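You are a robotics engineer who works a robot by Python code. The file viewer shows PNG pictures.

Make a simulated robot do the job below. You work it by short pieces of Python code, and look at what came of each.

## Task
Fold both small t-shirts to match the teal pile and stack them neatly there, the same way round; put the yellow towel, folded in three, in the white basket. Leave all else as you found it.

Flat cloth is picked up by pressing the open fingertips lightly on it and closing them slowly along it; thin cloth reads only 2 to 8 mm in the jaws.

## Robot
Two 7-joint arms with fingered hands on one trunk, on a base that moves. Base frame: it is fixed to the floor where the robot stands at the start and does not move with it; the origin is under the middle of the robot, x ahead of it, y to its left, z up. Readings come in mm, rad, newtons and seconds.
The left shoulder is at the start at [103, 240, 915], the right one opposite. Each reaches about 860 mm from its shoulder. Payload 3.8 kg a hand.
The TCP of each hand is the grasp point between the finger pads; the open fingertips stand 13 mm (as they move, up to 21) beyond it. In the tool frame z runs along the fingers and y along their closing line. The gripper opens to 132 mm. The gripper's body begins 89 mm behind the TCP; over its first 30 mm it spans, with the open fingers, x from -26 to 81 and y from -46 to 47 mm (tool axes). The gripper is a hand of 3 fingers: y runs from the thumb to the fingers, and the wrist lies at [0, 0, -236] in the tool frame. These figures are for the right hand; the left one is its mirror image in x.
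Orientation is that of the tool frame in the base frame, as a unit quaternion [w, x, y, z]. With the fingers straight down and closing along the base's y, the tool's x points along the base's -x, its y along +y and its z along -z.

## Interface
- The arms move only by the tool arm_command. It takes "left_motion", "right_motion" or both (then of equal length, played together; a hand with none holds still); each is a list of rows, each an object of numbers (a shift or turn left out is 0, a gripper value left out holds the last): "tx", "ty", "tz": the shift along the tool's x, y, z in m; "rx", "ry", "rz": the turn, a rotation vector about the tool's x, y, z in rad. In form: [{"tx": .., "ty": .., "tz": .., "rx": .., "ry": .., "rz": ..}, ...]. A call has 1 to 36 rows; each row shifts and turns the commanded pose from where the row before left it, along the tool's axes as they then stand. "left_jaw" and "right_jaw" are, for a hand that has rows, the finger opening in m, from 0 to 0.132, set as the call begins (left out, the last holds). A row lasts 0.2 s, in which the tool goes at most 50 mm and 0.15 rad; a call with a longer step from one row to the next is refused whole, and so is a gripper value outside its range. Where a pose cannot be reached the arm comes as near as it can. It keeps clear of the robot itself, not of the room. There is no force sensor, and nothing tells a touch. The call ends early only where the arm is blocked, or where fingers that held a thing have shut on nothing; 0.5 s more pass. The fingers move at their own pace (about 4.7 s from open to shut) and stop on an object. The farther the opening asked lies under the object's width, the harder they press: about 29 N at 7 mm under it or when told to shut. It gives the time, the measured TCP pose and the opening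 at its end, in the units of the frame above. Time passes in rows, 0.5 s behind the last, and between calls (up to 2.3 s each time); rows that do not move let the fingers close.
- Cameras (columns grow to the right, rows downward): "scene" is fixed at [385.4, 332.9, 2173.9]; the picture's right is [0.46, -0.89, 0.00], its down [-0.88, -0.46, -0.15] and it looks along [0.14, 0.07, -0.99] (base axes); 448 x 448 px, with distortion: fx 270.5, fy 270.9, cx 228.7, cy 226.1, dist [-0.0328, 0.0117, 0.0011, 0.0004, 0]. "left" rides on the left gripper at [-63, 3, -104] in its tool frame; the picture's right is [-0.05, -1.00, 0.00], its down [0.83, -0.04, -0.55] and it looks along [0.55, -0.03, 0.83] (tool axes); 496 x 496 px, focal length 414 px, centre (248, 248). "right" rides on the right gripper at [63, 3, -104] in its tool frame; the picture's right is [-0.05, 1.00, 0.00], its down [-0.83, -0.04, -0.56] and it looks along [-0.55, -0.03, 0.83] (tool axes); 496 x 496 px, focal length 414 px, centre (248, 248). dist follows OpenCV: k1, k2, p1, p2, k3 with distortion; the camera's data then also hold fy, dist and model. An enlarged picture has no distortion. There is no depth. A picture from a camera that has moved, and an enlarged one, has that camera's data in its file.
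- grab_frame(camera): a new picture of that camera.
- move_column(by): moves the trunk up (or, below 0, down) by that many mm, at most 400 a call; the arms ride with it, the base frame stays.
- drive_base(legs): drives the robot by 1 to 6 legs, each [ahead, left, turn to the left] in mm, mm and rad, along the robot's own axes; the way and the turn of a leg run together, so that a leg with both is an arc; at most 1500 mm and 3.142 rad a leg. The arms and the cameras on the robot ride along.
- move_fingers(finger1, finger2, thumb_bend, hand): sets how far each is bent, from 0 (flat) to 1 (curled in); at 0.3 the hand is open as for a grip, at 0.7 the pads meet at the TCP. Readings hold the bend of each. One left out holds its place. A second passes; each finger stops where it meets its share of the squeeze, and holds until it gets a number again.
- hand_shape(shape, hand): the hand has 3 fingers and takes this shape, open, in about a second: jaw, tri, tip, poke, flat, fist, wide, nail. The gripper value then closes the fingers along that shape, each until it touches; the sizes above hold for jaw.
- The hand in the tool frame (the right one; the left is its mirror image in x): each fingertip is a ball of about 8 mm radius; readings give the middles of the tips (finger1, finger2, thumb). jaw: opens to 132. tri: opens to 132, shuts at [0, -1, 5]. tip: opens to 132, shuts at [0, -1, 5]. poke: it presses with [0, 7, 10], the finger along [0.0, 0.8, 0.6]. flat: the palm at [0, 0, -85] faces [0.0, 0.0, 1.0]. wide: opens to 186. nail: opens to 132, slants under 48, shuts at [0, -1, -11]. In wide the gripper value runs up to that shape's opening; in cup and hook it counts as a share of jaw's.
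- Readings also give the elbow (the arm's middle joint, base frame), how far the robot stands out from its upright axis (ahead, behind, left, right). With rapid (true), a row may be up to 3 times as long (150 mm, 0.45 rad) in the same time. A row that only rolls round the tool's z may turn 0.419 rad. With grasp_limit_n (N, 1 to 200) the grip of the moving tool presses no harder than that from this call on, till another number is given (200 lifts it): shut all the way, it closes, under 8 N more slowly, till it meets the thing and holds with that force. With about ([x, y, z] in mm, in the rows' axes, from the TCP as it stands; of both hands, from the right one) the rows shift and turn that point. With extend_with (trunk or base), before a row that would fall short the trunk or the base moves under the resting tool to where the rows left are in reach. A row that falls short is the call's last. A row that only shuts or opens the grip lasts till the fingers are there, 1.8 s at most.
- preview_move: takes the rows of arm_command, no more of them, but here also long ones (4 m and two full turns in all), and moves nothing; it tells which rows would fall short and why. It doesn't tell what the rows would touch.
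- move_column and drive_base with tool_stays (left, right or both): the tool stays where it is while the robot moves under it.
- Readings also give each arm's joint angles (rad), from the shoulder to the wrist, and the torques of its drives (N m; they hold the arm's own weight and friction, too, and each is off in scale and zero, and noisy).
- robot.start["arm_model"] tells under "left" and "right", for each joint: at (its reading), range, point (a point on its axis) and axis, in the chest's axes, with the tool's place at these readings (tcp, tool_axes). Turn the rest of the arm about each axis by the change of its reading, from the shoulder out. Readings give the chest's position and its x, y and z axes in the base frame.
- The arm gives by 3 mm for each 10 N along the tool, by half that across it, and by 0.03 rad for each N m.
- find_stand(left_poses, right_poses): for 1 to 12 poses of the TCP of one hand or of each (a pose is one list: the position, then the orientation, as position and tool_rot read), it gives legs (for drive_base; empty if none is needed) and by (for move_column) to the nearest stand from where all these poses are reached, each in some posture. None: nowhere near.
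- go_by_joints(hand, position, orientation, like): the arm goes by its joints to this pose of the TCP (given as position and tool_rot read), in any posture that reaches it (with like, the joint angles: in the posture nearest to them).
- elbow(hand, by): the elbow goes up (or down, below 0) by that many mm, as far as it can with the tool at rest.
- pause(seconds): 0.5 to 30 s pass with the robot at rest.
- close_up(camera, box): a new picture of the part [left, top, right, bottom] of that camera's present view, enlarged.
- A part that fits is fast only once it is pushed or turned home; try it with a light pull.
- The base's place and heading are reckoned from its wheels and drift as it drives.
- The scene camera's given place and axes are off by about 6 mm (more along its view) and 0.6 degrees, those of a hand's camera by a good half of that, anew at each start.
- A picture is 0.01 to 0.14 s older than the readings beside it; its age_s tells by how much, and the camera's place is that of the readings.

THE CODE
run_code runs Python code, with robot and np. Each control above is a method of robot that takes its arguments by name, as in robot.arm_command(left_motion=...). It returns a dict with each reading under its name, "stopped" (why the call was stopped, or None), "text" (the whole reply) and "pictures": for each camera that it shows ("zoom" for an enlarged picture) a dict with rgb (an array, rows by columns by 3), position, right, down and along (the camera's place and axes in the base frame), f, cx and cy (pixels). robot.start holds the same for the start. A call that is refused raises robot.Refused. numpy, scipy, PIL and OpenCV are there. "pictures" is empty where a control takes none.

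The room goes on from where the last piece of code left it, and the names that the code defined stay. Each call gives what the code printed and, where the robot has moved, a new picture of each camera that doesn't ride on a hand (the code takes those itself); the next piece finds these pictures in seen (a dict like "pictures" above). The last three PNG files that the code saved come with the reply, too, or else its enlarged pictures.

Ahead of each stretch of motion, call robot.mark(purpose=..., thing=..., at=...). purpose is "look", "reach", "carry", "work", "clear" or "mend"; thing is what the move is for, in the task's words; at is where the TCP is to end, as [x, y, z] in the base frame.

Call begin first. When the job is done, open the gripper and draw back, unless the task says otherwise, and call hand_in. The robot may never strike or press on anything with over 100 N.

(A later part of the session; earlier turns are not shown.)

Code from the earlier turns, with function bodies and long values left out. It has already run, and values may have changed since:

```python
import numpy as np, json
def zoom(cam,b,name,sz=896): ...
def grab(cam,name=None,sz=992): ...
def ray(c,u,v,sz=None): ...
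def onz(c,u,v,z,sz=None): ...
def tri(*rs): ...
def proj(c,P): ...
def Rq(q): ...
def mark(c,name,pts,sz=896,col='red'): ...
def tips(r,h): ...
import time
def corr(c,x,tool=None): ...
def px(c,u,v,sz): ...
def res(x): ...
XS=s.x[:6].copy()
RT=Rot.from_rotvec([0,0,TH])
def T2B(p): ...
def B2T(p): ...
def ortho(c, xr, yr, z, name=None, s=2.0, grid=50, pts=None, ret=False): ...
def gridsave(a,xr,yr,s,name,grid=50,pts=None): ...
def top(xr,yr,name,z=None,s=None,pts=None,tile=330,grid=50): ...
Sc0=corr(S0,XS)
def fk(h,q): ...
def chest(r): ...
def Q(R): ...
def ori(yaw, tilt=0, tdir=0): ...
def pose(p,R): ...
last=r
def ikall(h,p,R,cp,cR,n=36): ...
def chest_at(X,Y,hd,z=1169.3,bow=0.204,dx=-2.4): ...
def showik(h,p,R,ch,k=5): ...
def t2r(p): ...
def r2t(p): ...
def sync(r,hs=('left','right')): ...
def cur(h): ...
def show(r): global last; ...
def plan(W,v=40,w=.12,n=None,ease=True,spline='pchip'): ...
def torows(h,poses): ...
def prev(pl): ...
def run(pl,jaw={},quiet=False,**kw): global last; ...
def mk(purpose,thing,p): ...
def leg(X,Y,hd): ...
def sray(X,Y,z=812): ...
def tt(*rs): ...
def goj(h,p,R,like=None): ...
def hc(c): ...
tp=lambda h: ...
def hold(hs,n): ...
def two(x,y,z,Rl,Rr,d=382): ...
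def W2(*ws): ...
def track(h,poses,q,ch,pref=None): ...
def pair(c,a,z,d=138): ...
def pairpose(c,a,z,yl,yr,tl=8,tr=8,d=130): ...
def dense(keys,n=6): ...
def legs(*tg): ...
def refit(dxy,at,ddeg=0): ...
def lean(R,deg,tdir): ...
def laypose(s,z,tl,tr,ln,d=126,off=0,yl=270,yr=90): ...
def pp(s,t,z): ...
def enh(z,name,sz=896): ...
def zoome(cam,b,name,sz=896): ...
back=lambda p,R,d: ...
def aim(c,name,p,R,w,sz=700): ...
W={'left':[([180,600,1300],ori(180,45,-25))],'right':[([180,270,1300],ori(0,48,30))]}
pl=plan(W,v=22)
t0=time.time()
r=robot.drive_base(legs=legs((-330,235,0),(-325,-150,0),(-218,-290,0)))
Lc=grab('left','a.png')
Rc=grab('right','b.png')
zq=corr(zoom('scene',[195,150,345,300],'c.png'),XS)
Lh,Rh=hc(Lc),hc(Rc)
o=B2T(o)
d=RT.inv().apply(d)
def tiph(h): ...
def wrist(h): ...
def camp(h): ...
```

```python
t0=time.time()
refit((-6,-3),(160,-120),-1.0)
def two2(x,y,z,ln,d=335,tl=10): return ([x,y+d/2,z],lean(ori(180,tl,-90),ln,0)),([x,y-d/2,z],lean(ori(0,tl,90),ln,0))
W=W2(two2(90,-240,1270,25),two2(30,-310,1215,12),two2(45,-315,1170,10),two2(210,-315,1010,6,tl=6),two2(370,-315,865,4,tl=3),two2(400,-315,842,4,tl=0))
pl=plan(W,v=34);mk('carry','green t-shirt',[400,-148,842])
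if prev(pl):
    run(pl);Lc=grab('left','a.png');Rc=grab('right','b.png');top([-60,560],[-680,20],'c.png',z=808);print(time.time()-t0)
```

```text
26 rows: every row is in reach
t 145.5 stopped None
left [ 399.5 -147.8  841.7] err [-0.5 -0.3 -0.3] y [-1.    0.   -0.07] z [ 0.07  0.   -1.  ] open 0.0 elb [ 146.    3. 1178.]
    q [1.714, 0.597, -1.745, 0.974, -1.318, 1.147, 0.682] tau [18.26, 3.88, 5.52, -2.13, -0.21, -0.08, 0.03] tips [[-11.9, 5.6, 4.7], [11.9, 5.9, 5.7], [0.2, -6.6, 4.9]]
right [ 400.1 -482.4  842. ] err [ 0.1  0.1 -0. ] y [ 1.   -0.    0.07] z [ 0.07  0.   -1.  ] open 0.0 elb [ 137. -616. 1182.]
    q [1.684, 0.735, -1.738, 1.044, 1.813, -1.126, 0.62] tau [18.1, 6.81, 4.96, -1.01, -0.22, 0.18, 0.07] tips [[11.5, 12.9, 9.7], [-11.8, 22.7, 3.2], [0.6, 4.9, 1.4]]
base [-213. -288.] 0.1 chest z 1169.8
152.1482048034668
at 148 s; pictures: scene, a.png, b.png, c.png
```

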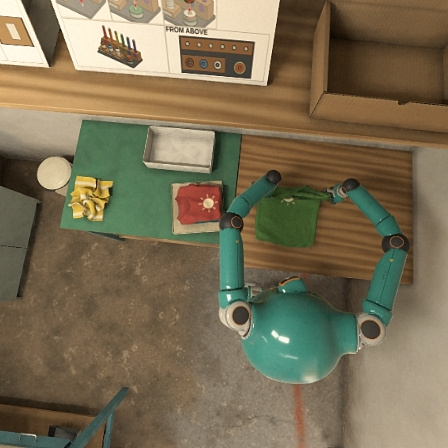

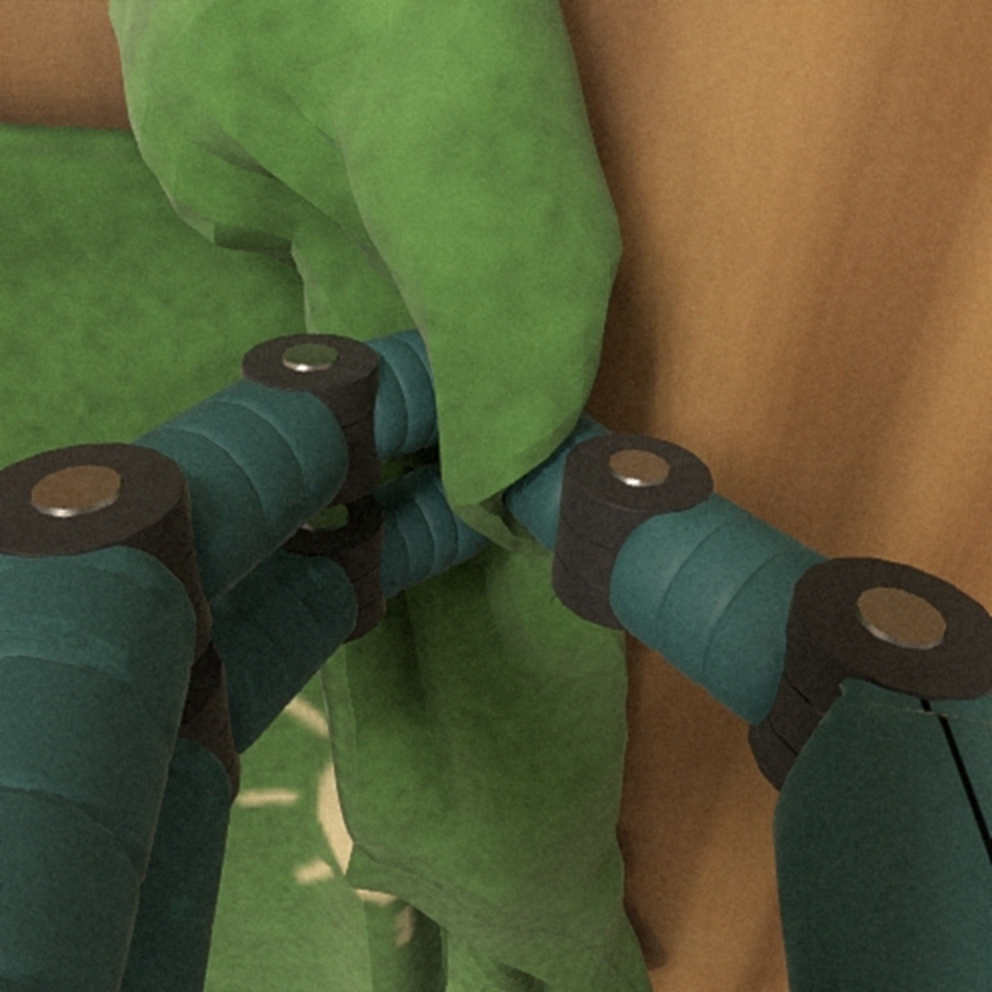

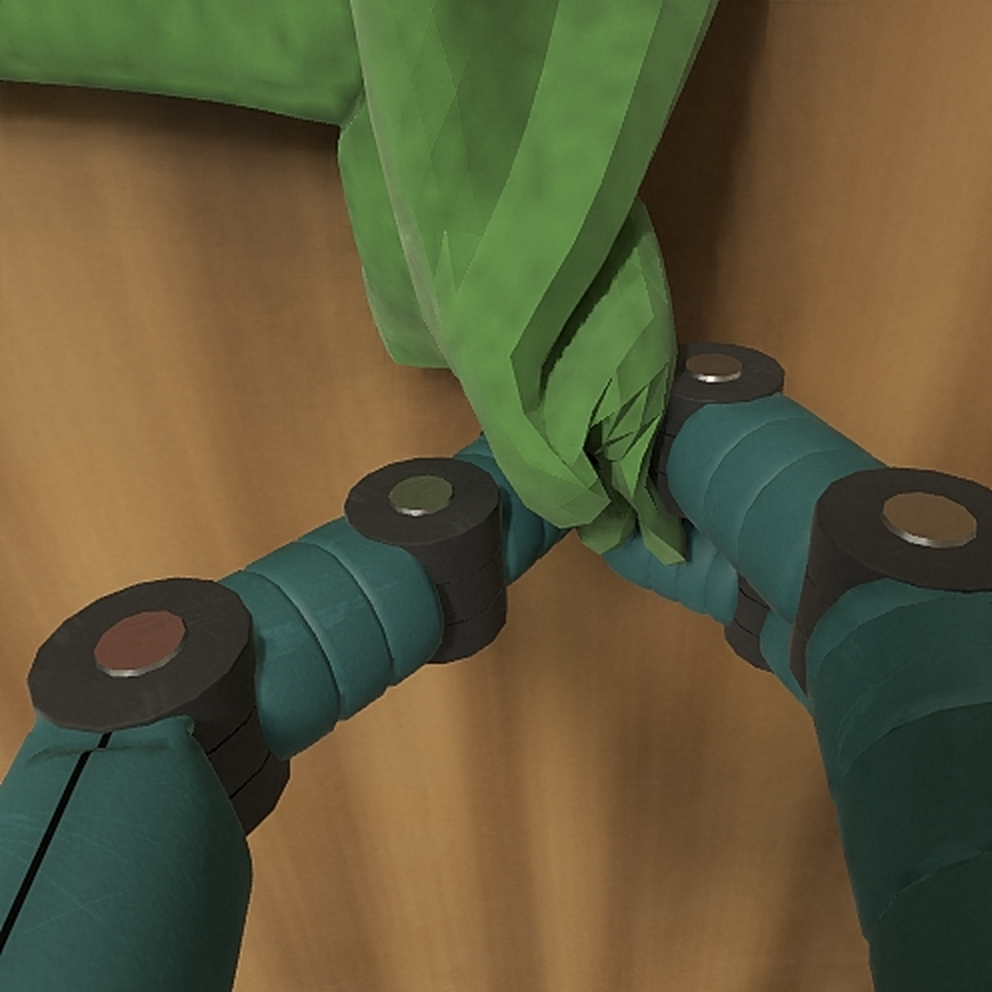

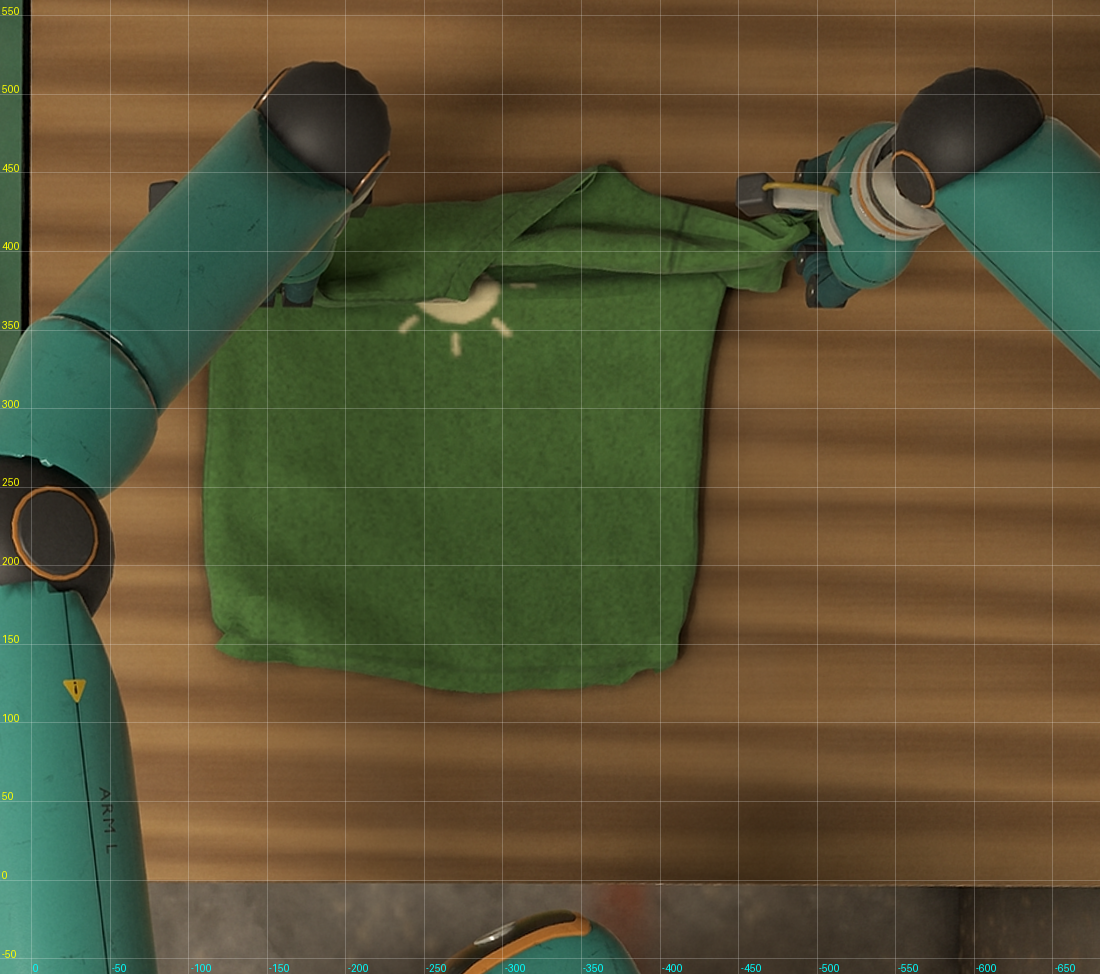

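```python
t0=time.time()
mk('clear','green t-shirt',[330,-60,980])
W={'left':[([402,-145,832],None),([403,-143,830],None),([403,-141,830],None),([403,-138,831],None),([403,-135,832],None),([402,-132,836],None),([400,-128,850],None),([395,-120,880],None),([380,-110,915],None),([350,-100,950],None),([315,-90,975],None),([285,-85,985],None)],
   'right':[([402,-485,832],None),([403,-488,830],None),([403,-490,830],None),([403,-494,831],None),([403,-498,832],None),([403,-503,836],None),([402,-508,850],None),([400,-510,880],None),([398,-505,915],None),([395,-495,945],None),([392,-485,960],None),([390,-480,965],None)]}
pl={h:[(np.array(p,float),cur(h)[1]) for p,_ in W[h]] for h in W}
if prev(pl):
    run(pl,jaw={'left':50,'right':50});Lc=grab('left','a.png');Rc=grab('right','b.png');top([80,560],[-580,-20],'c.png',z=815);print(time.time()-t0)
```

```text
12 rows: every row is in reach
t 151.3 stopped None
left [284.4 -84.9 985.5] err [-0.6  0.1  0.5] y [-1.    0.   -0.07] z [ 0.07  0.   -1.  ] open 50.5 elb [  73.  131. 1293.]
    q [1.984, 1.127, -1.744, 1.747, -1.314, 1.255, 0.949] tau [13.82, 1.28, 8.02, -2.85, 0.01, -0.01, -0.08] tips [[-11.6, 32.1, 4.9], [12.1, 33.0, 5.1], [0.0, -33.6, 3.5]]
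right [ 390.1 -479.9  965.4] err [0.1 0.1 0.4] y [ 1.   -0.    0.07] z [ 0.07 -0.   -1.  ] open 49.6 elb [ 123. -635. 1254.]
    q [1.885, 0.86, -1.71, 1.187, 1.88, -1.3, 0.661] tau [17.52, 5.7, 5.83, -1.37, -0.03, 0.06, 0.03] tips [[11.9, 32.8, 4.8], [-11.9, 33.4, 4.6], [0.1, -33.9, 4.6]]
base [-213. -288.] 0.1 chest z 1169.7
37.930402517318726
at 151 s; pictures: scene, a.png, b.png, c.png
```

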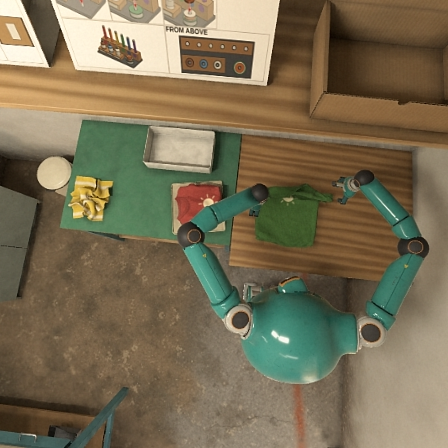

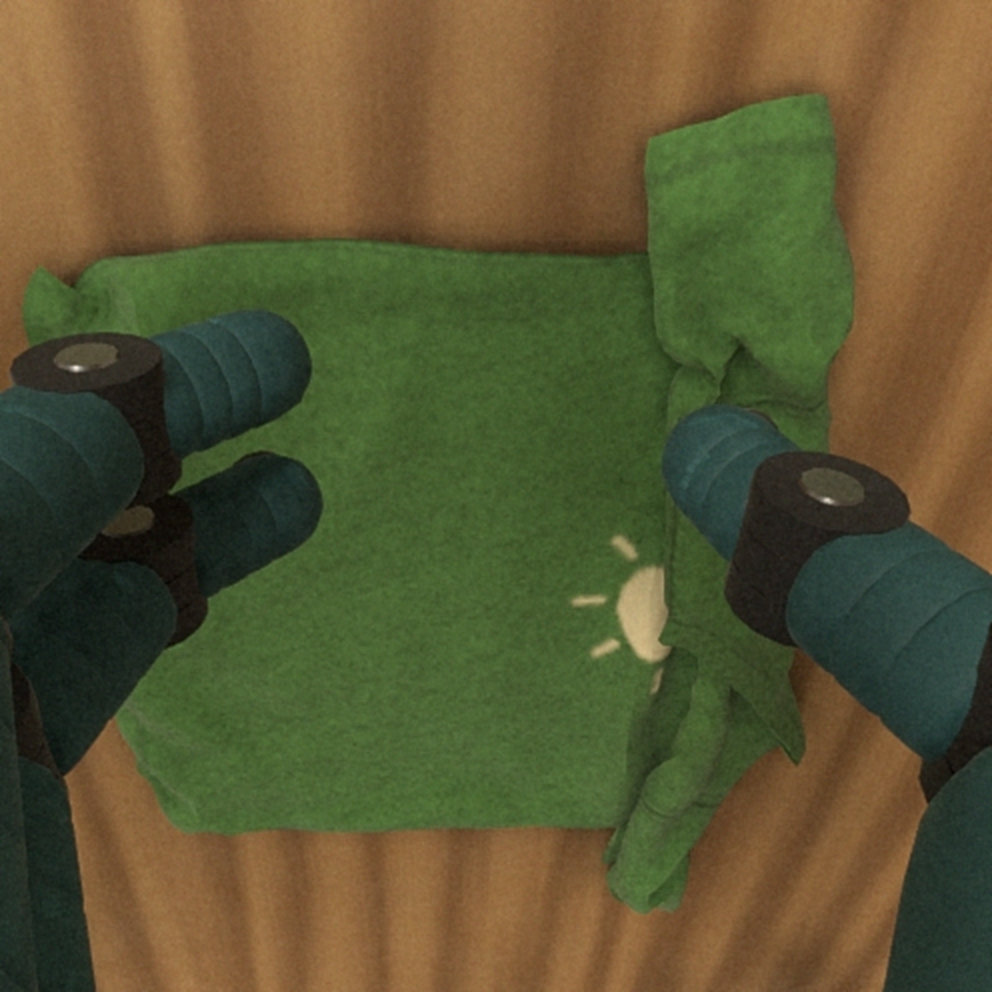

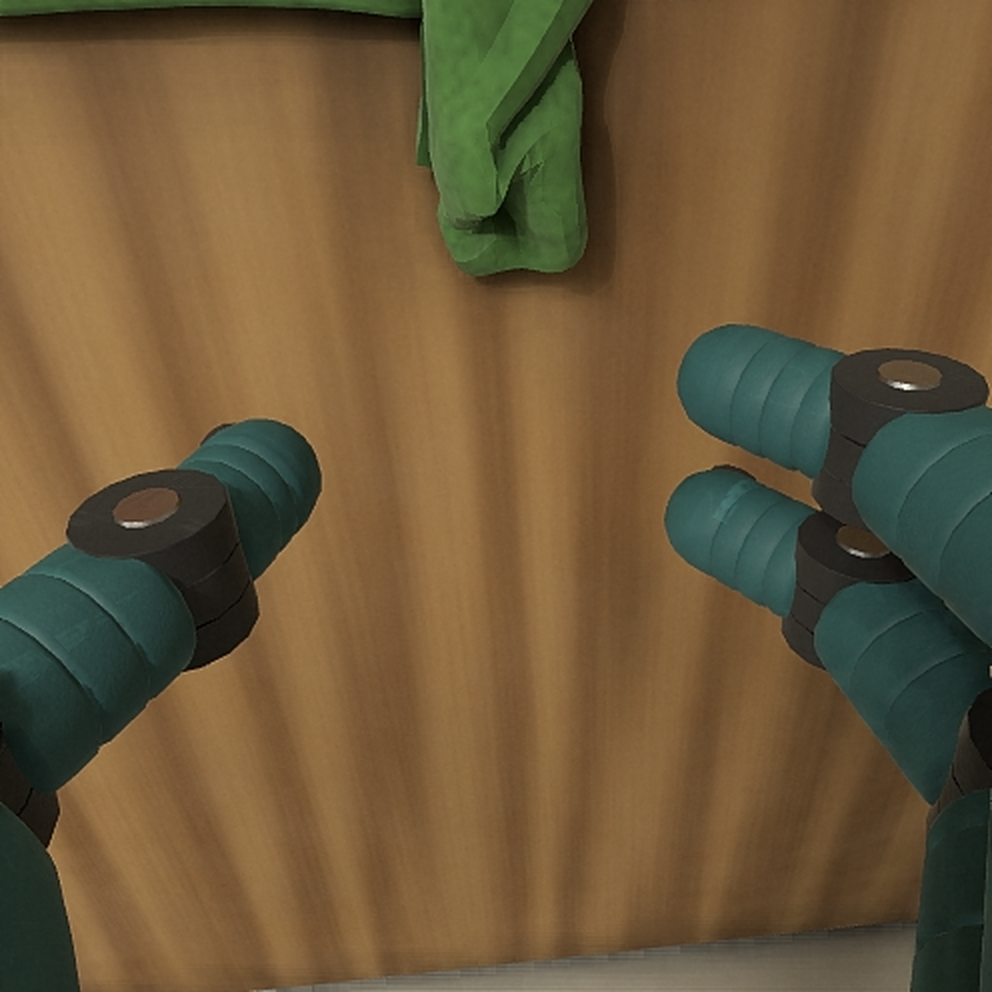

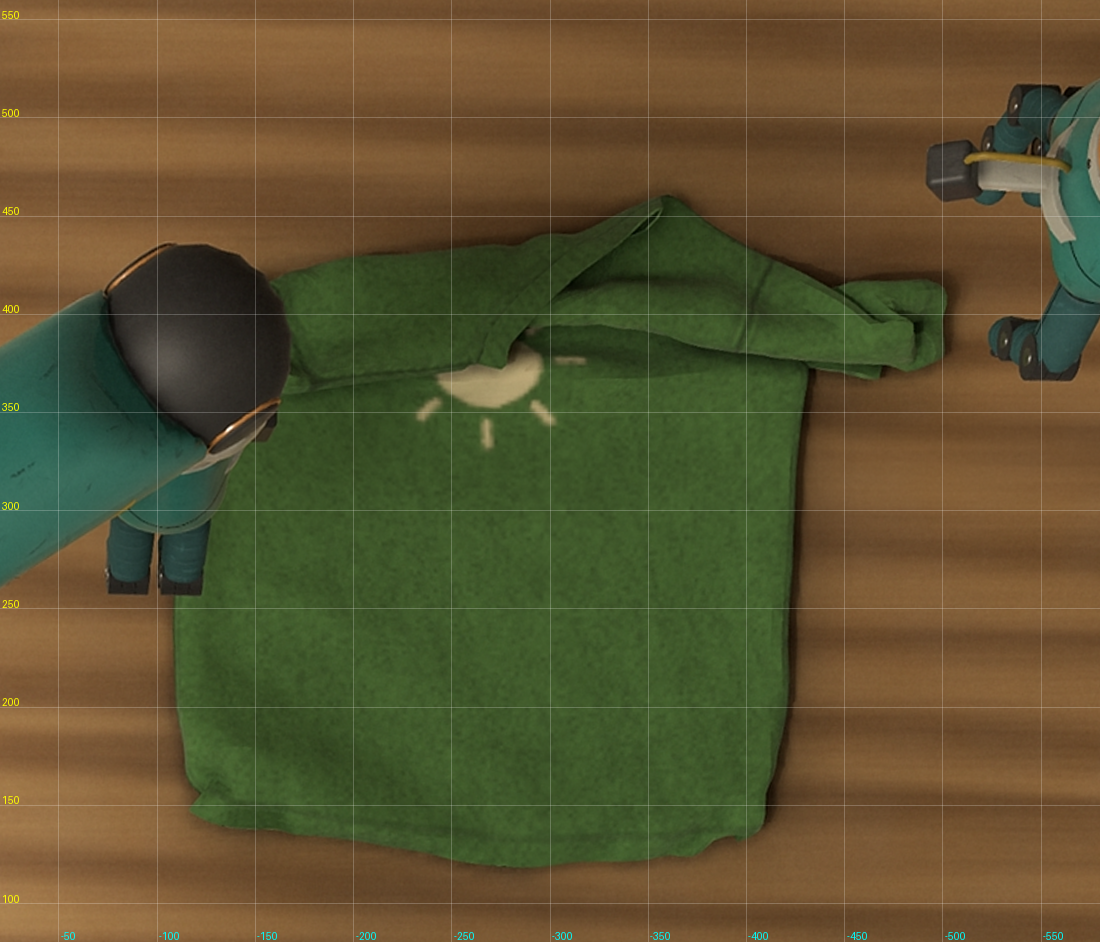

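```python
zA=corr(zoome('scene',[275,168,335,228],'a.png'),XS);zB=zoome('left',[290,280,440,470],'b.png');zC=zoome('scene',[250,215,325,260],'c.png',1000)
```

```text
at 151 s; pictures: a.png, b.png, c.png
```

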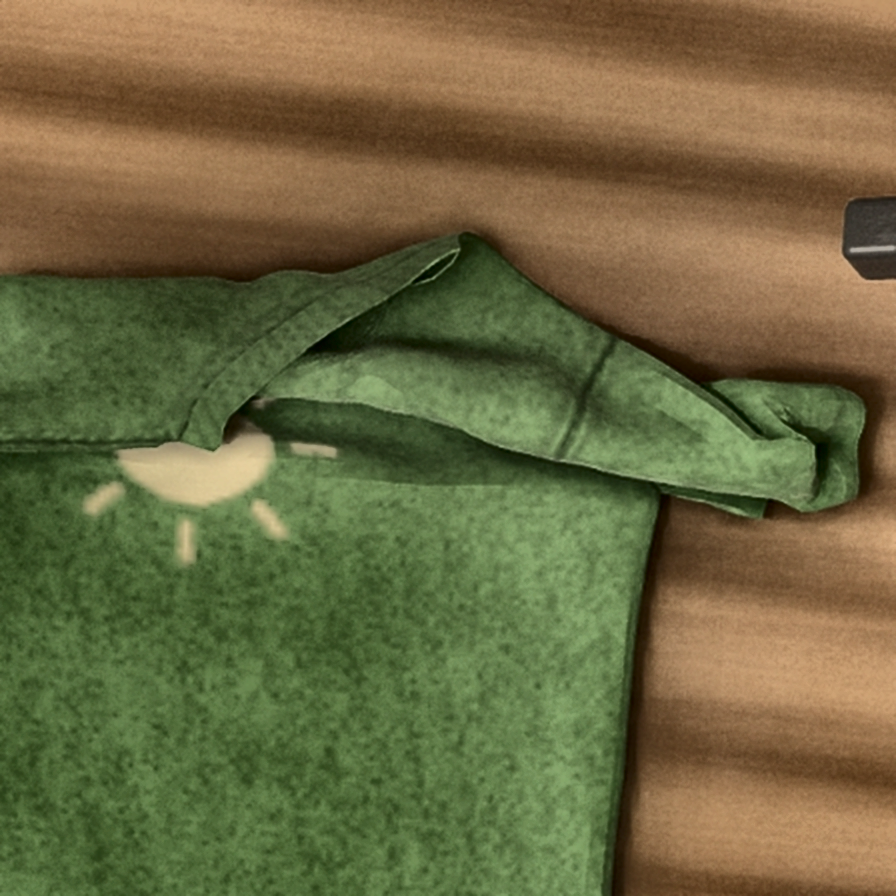

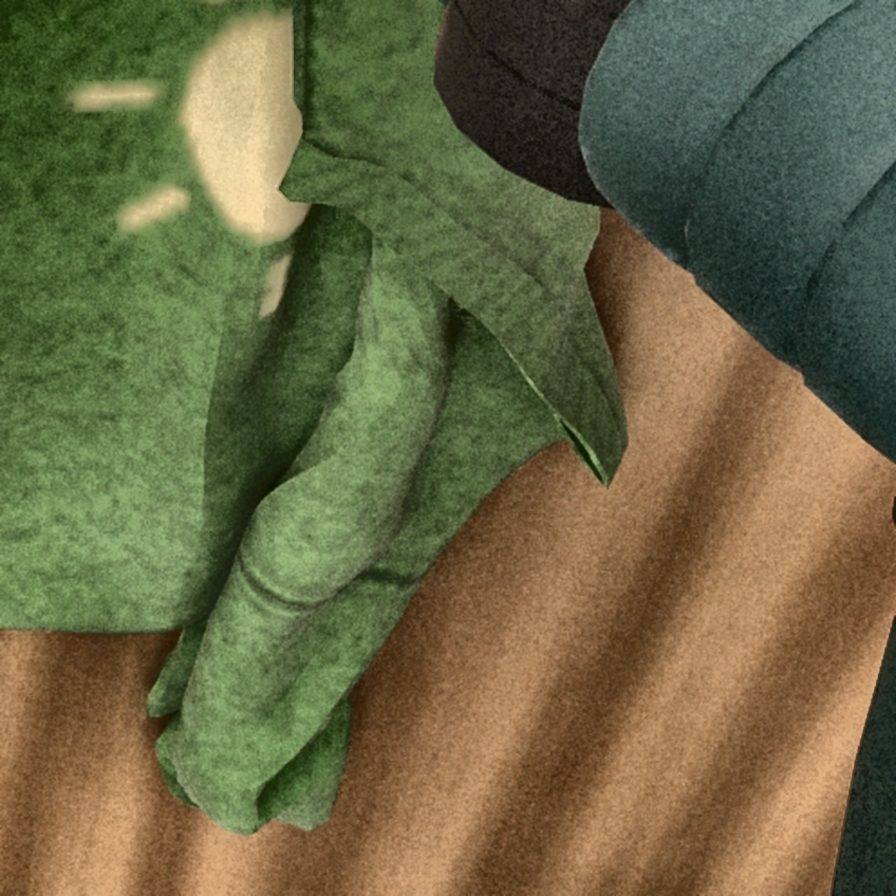

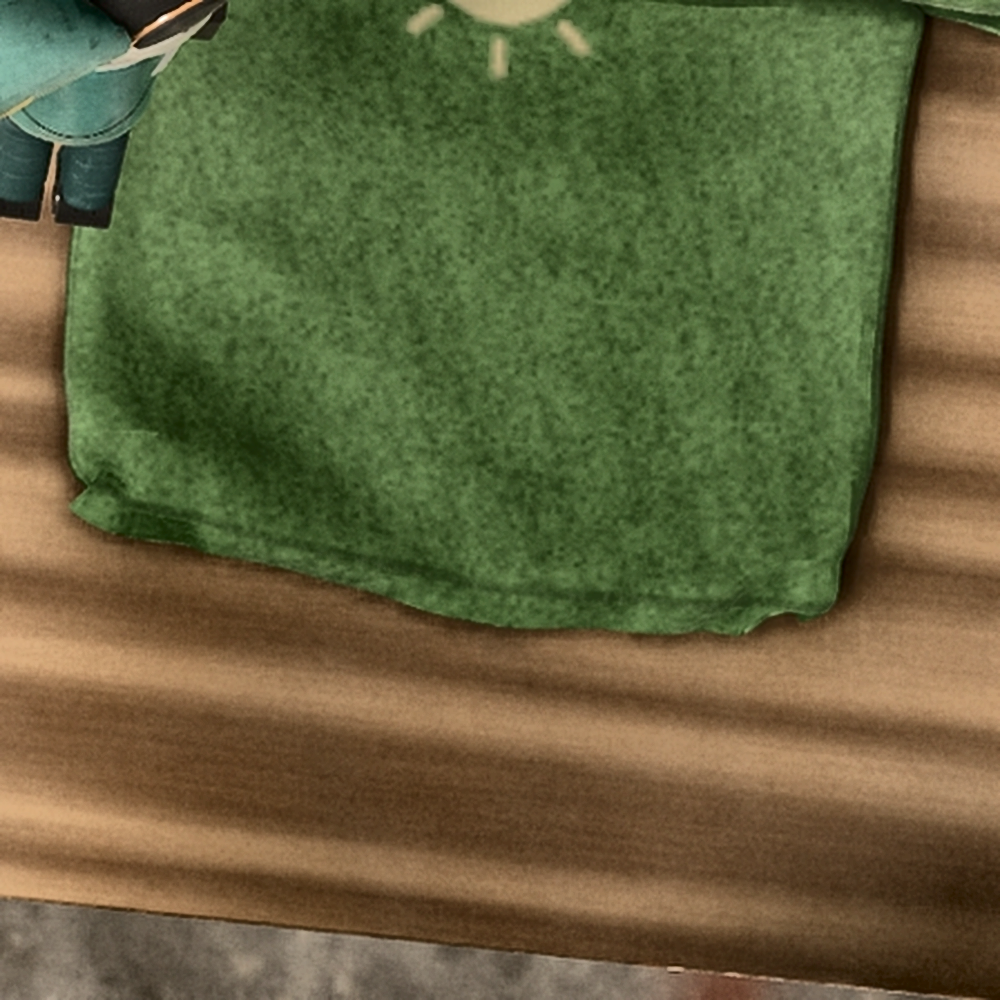

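```python
t0=time.time()
Rl=ori(268);Rr=ori(80,6,0)
pL=np.array([148,-350,813.5]);pR=np.array([430,-379,815.])
up=np.array([0,0,1.])
W={'left':[([200,-250,930],ori(225)),(pL+50*up,Rl)],'right':[([415,-420,925],ori(45,6,0)),(back(pR,Rr,52),Rr)]}
print('full:',end=' ');ok=prev(plan({'left':W['left']+[(pL,Rl)],'right':W['right']+[(pR,Rr)]},v=42))
pl=plan(W,v=40,w=.14);mk('reach','green t-shirt',pR)
if ok:
    run(pl,jaw={'left':50,'right':34});Lc=grab('left');Rc=grab('right');Lh,Rh=hc(Lc),hc(Rc)
    aim(Lh,'a.png',pL+[0,0,3],Rl,50,992);aim(Rh,'b.png',pR+[0,0,3],Rr,34,992);print(time.time()-t0)
```

```text
full: 17 rows: every row is in reach
t 154.5 stopped None
left [ 147.6 -349.6  863.9] err [-0.4  0.4  0.4] y [-0.04 -1.   -0.  ] z [-0.  0. -1.] open 50.5 elb [ 104. -154. 1322.]
    q [2.311, 0.241, -2.149, 1.719, -0.972, 0.681, 3.0] tau [13.05, 4.77, 4.83, -2.97, -0.07, 0.03, -0.09] tips [[-11.6, 32.1, 4.9], [12.1, 33.0, 5.1], [0.0, -33.6, 3.5]]
right [ 425.4 -379.1  867.3] err [ 0.8 -0.1  0.6] y [0.17 0.99 0.02] z [ 0.11  0.   -0.99] open 33.9 elb [ 152. -531. 1171.]
    q [1.728, 0.473, -1.63, 0.794, 1.758, -1.229, -0.733] tau [18.4, 5.48, 4.35, -0.94, -0.09, 0.15, 0.1] tips [[12.2, 25.2, 4.9], [-11.3, 24.9, 4.3], [-0.5, -26.3, 4.1]]
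base [-213. -288.] 0.1 chest z 1168.8
6.018256425857544
at 155 s; pictures: scene, a.png, b.png
```

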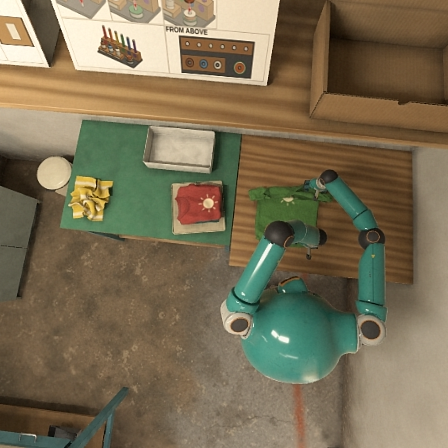

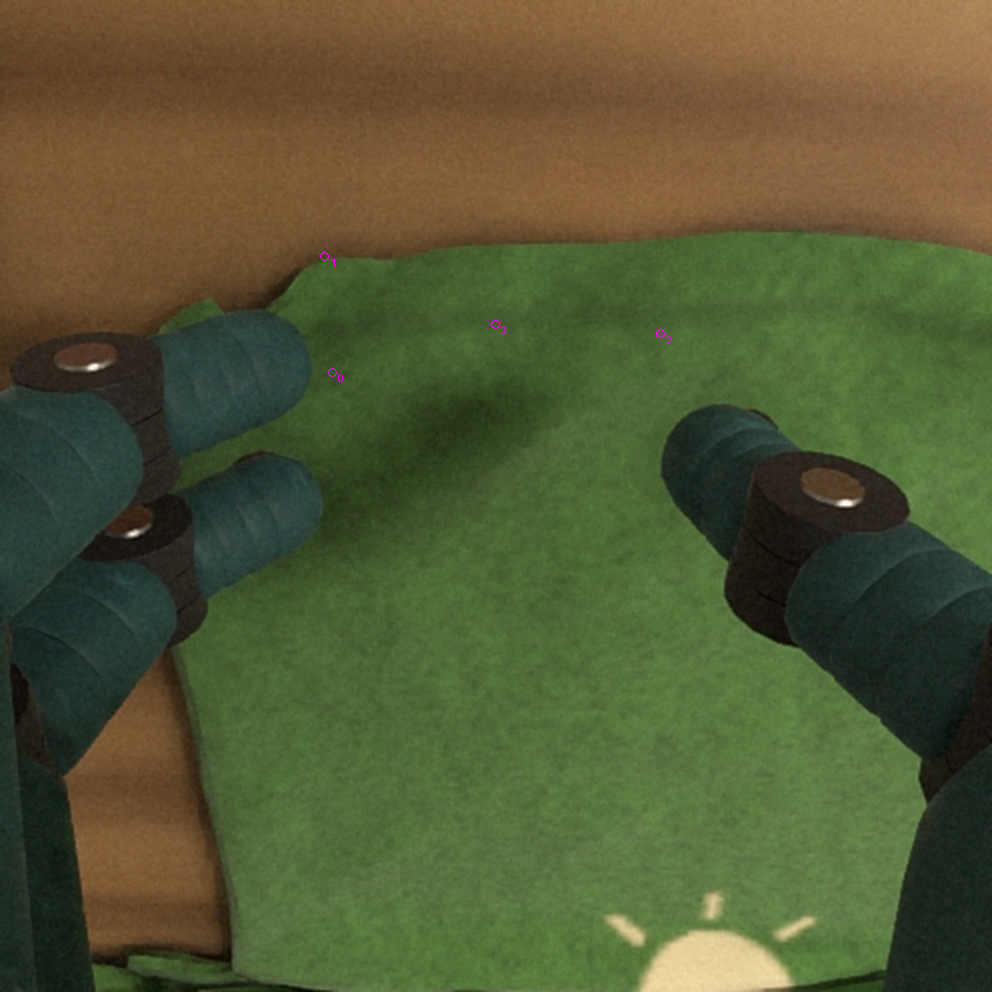

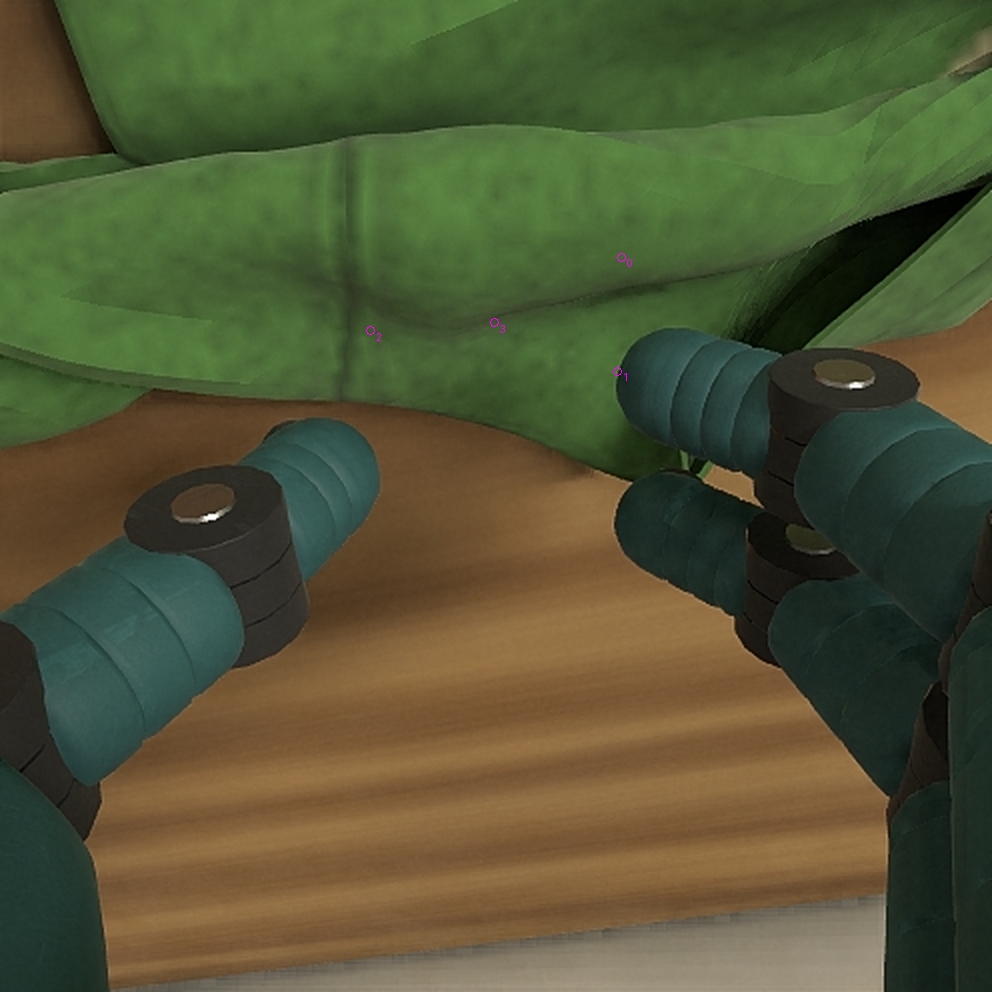

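```python
print('armhole top',tt(ray(Rh,342,402,992),ray(zA,613,335,896)),'armhole at roll',tt(ray(Rh,348,140,992),ray(zA,562,462,896)),'collar',tt(ray(Rh,690,470,992),ray(zA,462,236,896)))
print('side seam R-cam',B2T(onz(Rh,60,10,806,992)).round(),B2T(onz(Rh,110,150,806,992)).round())
print('L-cam side',[B2T(onz(Lh,u,v,808,992))[:2].round().tolist() for u,v in[(170,660),(232,960)]],'hem',[B2T(onz(Lh,u,v,812,992))[:2].round().tolist() for u,v in[(310,265),(500,245),(760,232)]],'ray',B2T(onz(Lh,712,895,806,992)).round())
print('scene',[B2T(onz(zA,u,v,806,896))[:2].round().tolist() for u,v in[(660,490),(635,680),(186,563)]])
```

```text
armhole top (array([ 413.2, -399.1,  860.4]), [0.2, 0.2]) armhole at roll (array([ 391.4, -401.9,  792.3]), [4.6, 4.6]) collar (array([ 446.7, -348.6,  850.4]), [0.1, 0.1])
side seam R-cam [ 362. -436.  806.] [ 384. -440.  806.]
L-cam side [[245.0, -435.0], [398.0, -444.0]] hem [[136.0, -385.0], [132.0, -349.0], [129.0, -301.0]] ray [ 358. -272.  806.]
scene [[376.0, -434.0], [307.0, -429.0], [334.0, -270.0]]
at 155 s; pictures: none, as the robot has not moved
```

```python
t0=time.time()
pL=np.array([154,-353,813.]);pR=np.array([428,-385,814.5])
r=run(plan({'left':[(pL+12*up,Rl),(pL,Rl)],'right':[(pR+[2,0,12],Rr),(pR,Rr)]},n=5))
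e=[r2t(r[h+'_position'])[2]-cur(h)[0][2] for h in('left','right')]
grab('right','c.png',700)
if min(e)>1.5 and not r['stopped']:
    mk('work','green t-shirt',pR)
    run(hold(['left','right'],1),jaw={'left':0,'right':0})
grab('left','a.png');grab('right','b.png');print(time.time()-t0)
```

```text
t 156.0 stopped None
left [ 153.5 -353.9  817.1] err [-0.5 -0.9  4.1] y [-0.04 -1.    0.  ] z [ 0. -0. -1.] open 51.0 elb [ 111. -171. 1285.]
    q [2.22, 0.157, -2.204, 1.632, -1.009, 0.623, 3.005] tau [10.54, 3.26, 2.24, -1.09, -0.03, -0.03, 0.01] tips [[-11.6, 32.1, 4.9], [12.1, 32.4, 4.8], [0.0, -33.6, 3.5]]
right [ 429.6 -385.2  819.8] err [ 1.6 -0.2  5.3] y [0.17 0.98 0.02] z [ 0.11  0.   -0.99] open 34.7 elb [ 148. -517. 1136.]
    q [1.639, 0.396, -1.616, 0.656, 1.724, -1.176, -0.803] tau [13.01, 3.55, 2.61, 0.53, 0.37, -0.33, 0.16] tips [[12.3, 24.2, 3.5], [-11.3, 24.9, 4.3], [-0.5, -26.3, 4.1]]
base [-213. -288.] 0.1 chest z 1169.4
t 159.6 stopped None
left [ 154.1 -354.1  816.5] err [ 0.1 -1.1  3.5] y [-0.04 -1.   -0.  ] z [-0.  0. -1.] open 1.8 elb [ 113. -170. 1284.]
    q [2.222, 0.157, -2.203, 1.63, -1.007, 0.627, 3.004] tau [10.9, 3.72, 2.76, -1.92, 0.03, 0.13, -0.08] tips [[-12.4, 1.2, 5.4], [11.7, 3.2, 2.7], [0.2, -10.6, 1.7]]
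right [ 429.4 -385.5  819.6] err [ 1.4 -0.5  5.1] y [0.17 0.98 0.02] z [ 0.11 -0.   -0.99] open 0.0 elb [ 148. -518. 1136.]
    q [1.642, 0.401, -1.616, 0.667, 1.724, -1.176, -0.798] tau [14.64, 4.17, 3.18, -0.28, 0.11, 0.3, 0.08] tips [[12.1, 6.4, 3.9], [-11.2, 6.0, 5.5], [-0.3, -7.4, 3.5]]
base [-213. -288.] 0.1 chest z 1169.0
86.41208148002625
at 160 s; pictures: scene, c.png, a.png, b.png
```

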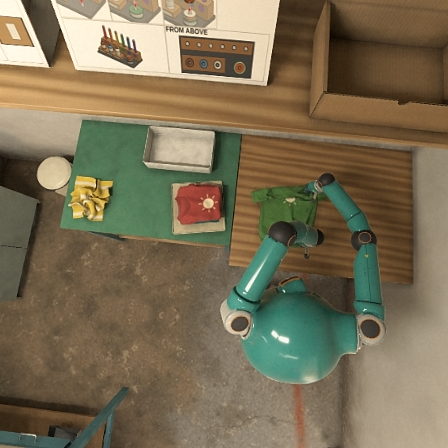

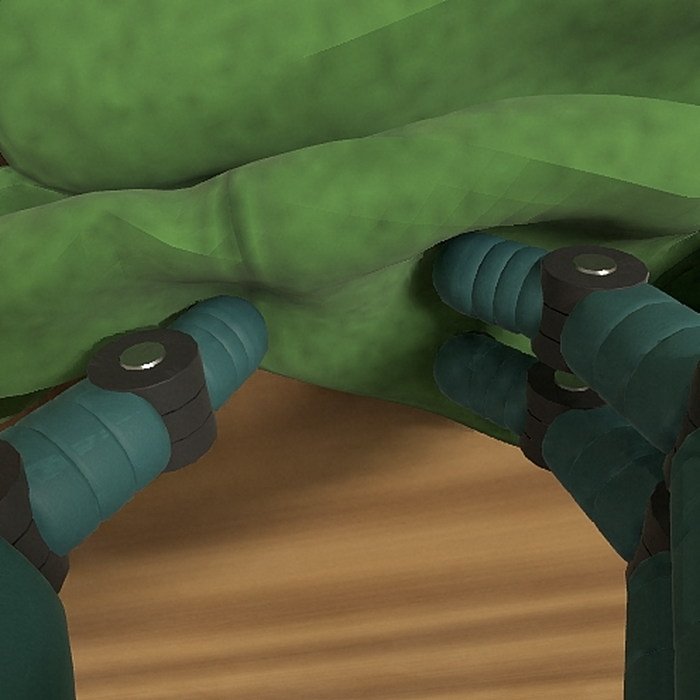

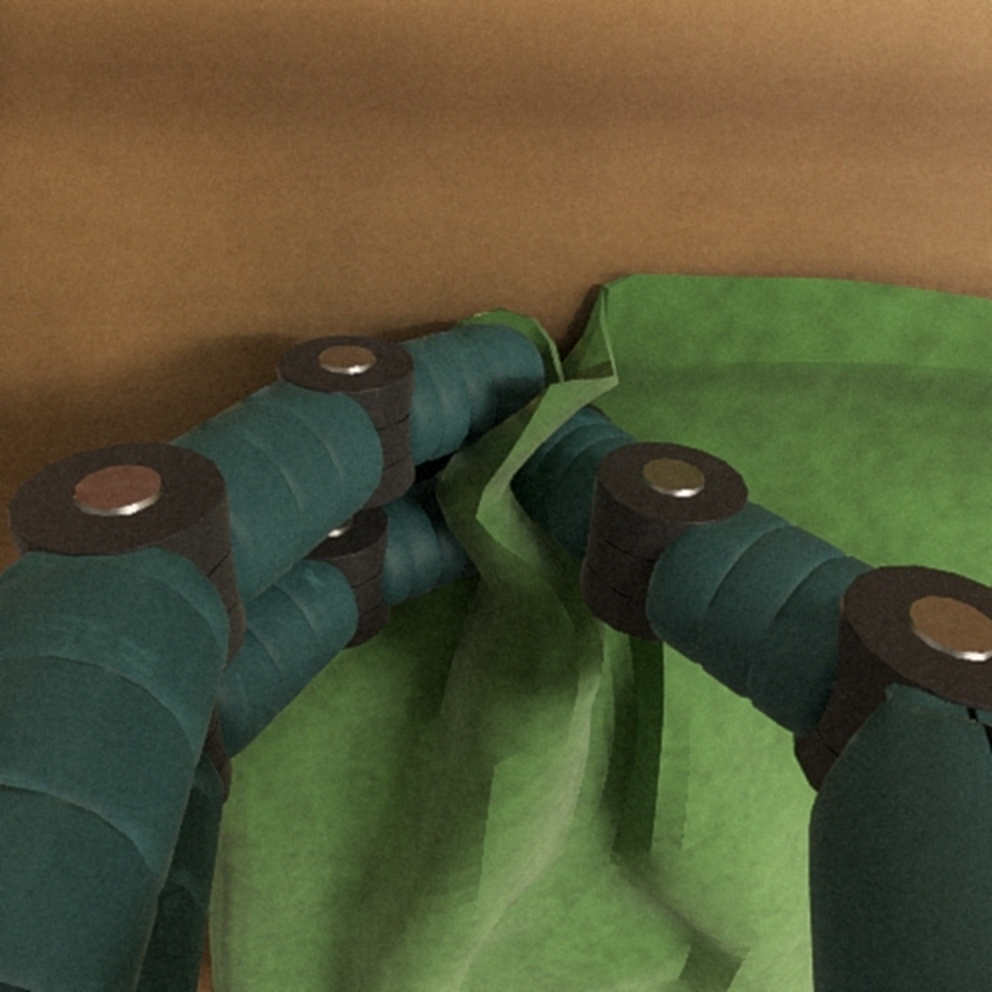

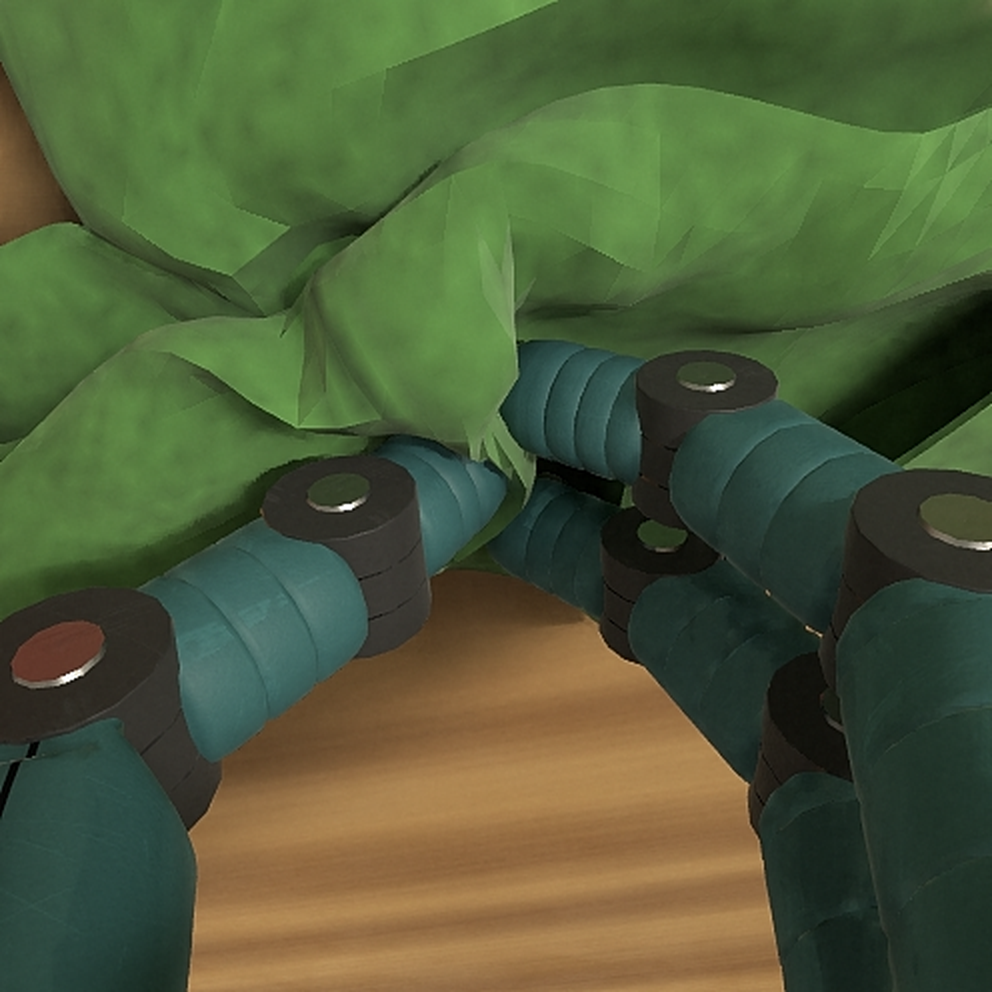

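```python
t0=time.time()
W={'left':[([140,-345,870],ori(264)),([112,-322,930],ori(256))],'right':[([428,-392,870],ori(78,6,0)),([418,-415,930],ori(72,6,-10))]}
pl=plan(W,v=22)
if prev(pl):
    run(pl);grab('left','a.png');grab('right','b.png');zoom('scene',[235,160,345,270],'c.png');print(time.time()-t0)
```

```text
8 rows: every row is in reach
t 161.7 stopped None
left [ 111.8 -322.2  930.4] err [-0.2 -0.2  0.4] y [-0.24 -0.97 -0.  ] z [-0.  0. -1.] open 1.5 elb [  82. -115. 1380.]
    q [2.45, 0.407, -2.08, 1.951, -0.977, 0.719, 2.864] tau [11.86, 3.96, 4.64, -3.38, 0.11, 0.03, -0.1] tips [[-12.4, 1.2, 5.4], [11.7, 3.2, 2.7], [-0.1, -10.1, 2.0]]
right [ 418.5 -415.   930.8] err [ 0.5 -0.   0.8] y [0.31 0.95 0.02] z [ 0.11 -0.02 -0.99] open 0.0 elb [ 146. -571. 1218.]
    q [1.824, 0.63, -1.651, 0.963, 1.803, -1.295, -0.571] tau [18.2, 5.58, 5.62, -1.71, -0.16, 0.07, 0.09] tips [[12.1, 6.4, 3.9], [-11.2, 6.0, 5.5], [-0.3, -7.4, 3.5]]
base [-213. -288.] 0.1 chest z 1169.4
58.31335496902466
at 163 s; pictures: scene, a.png, b.png, c.png
```

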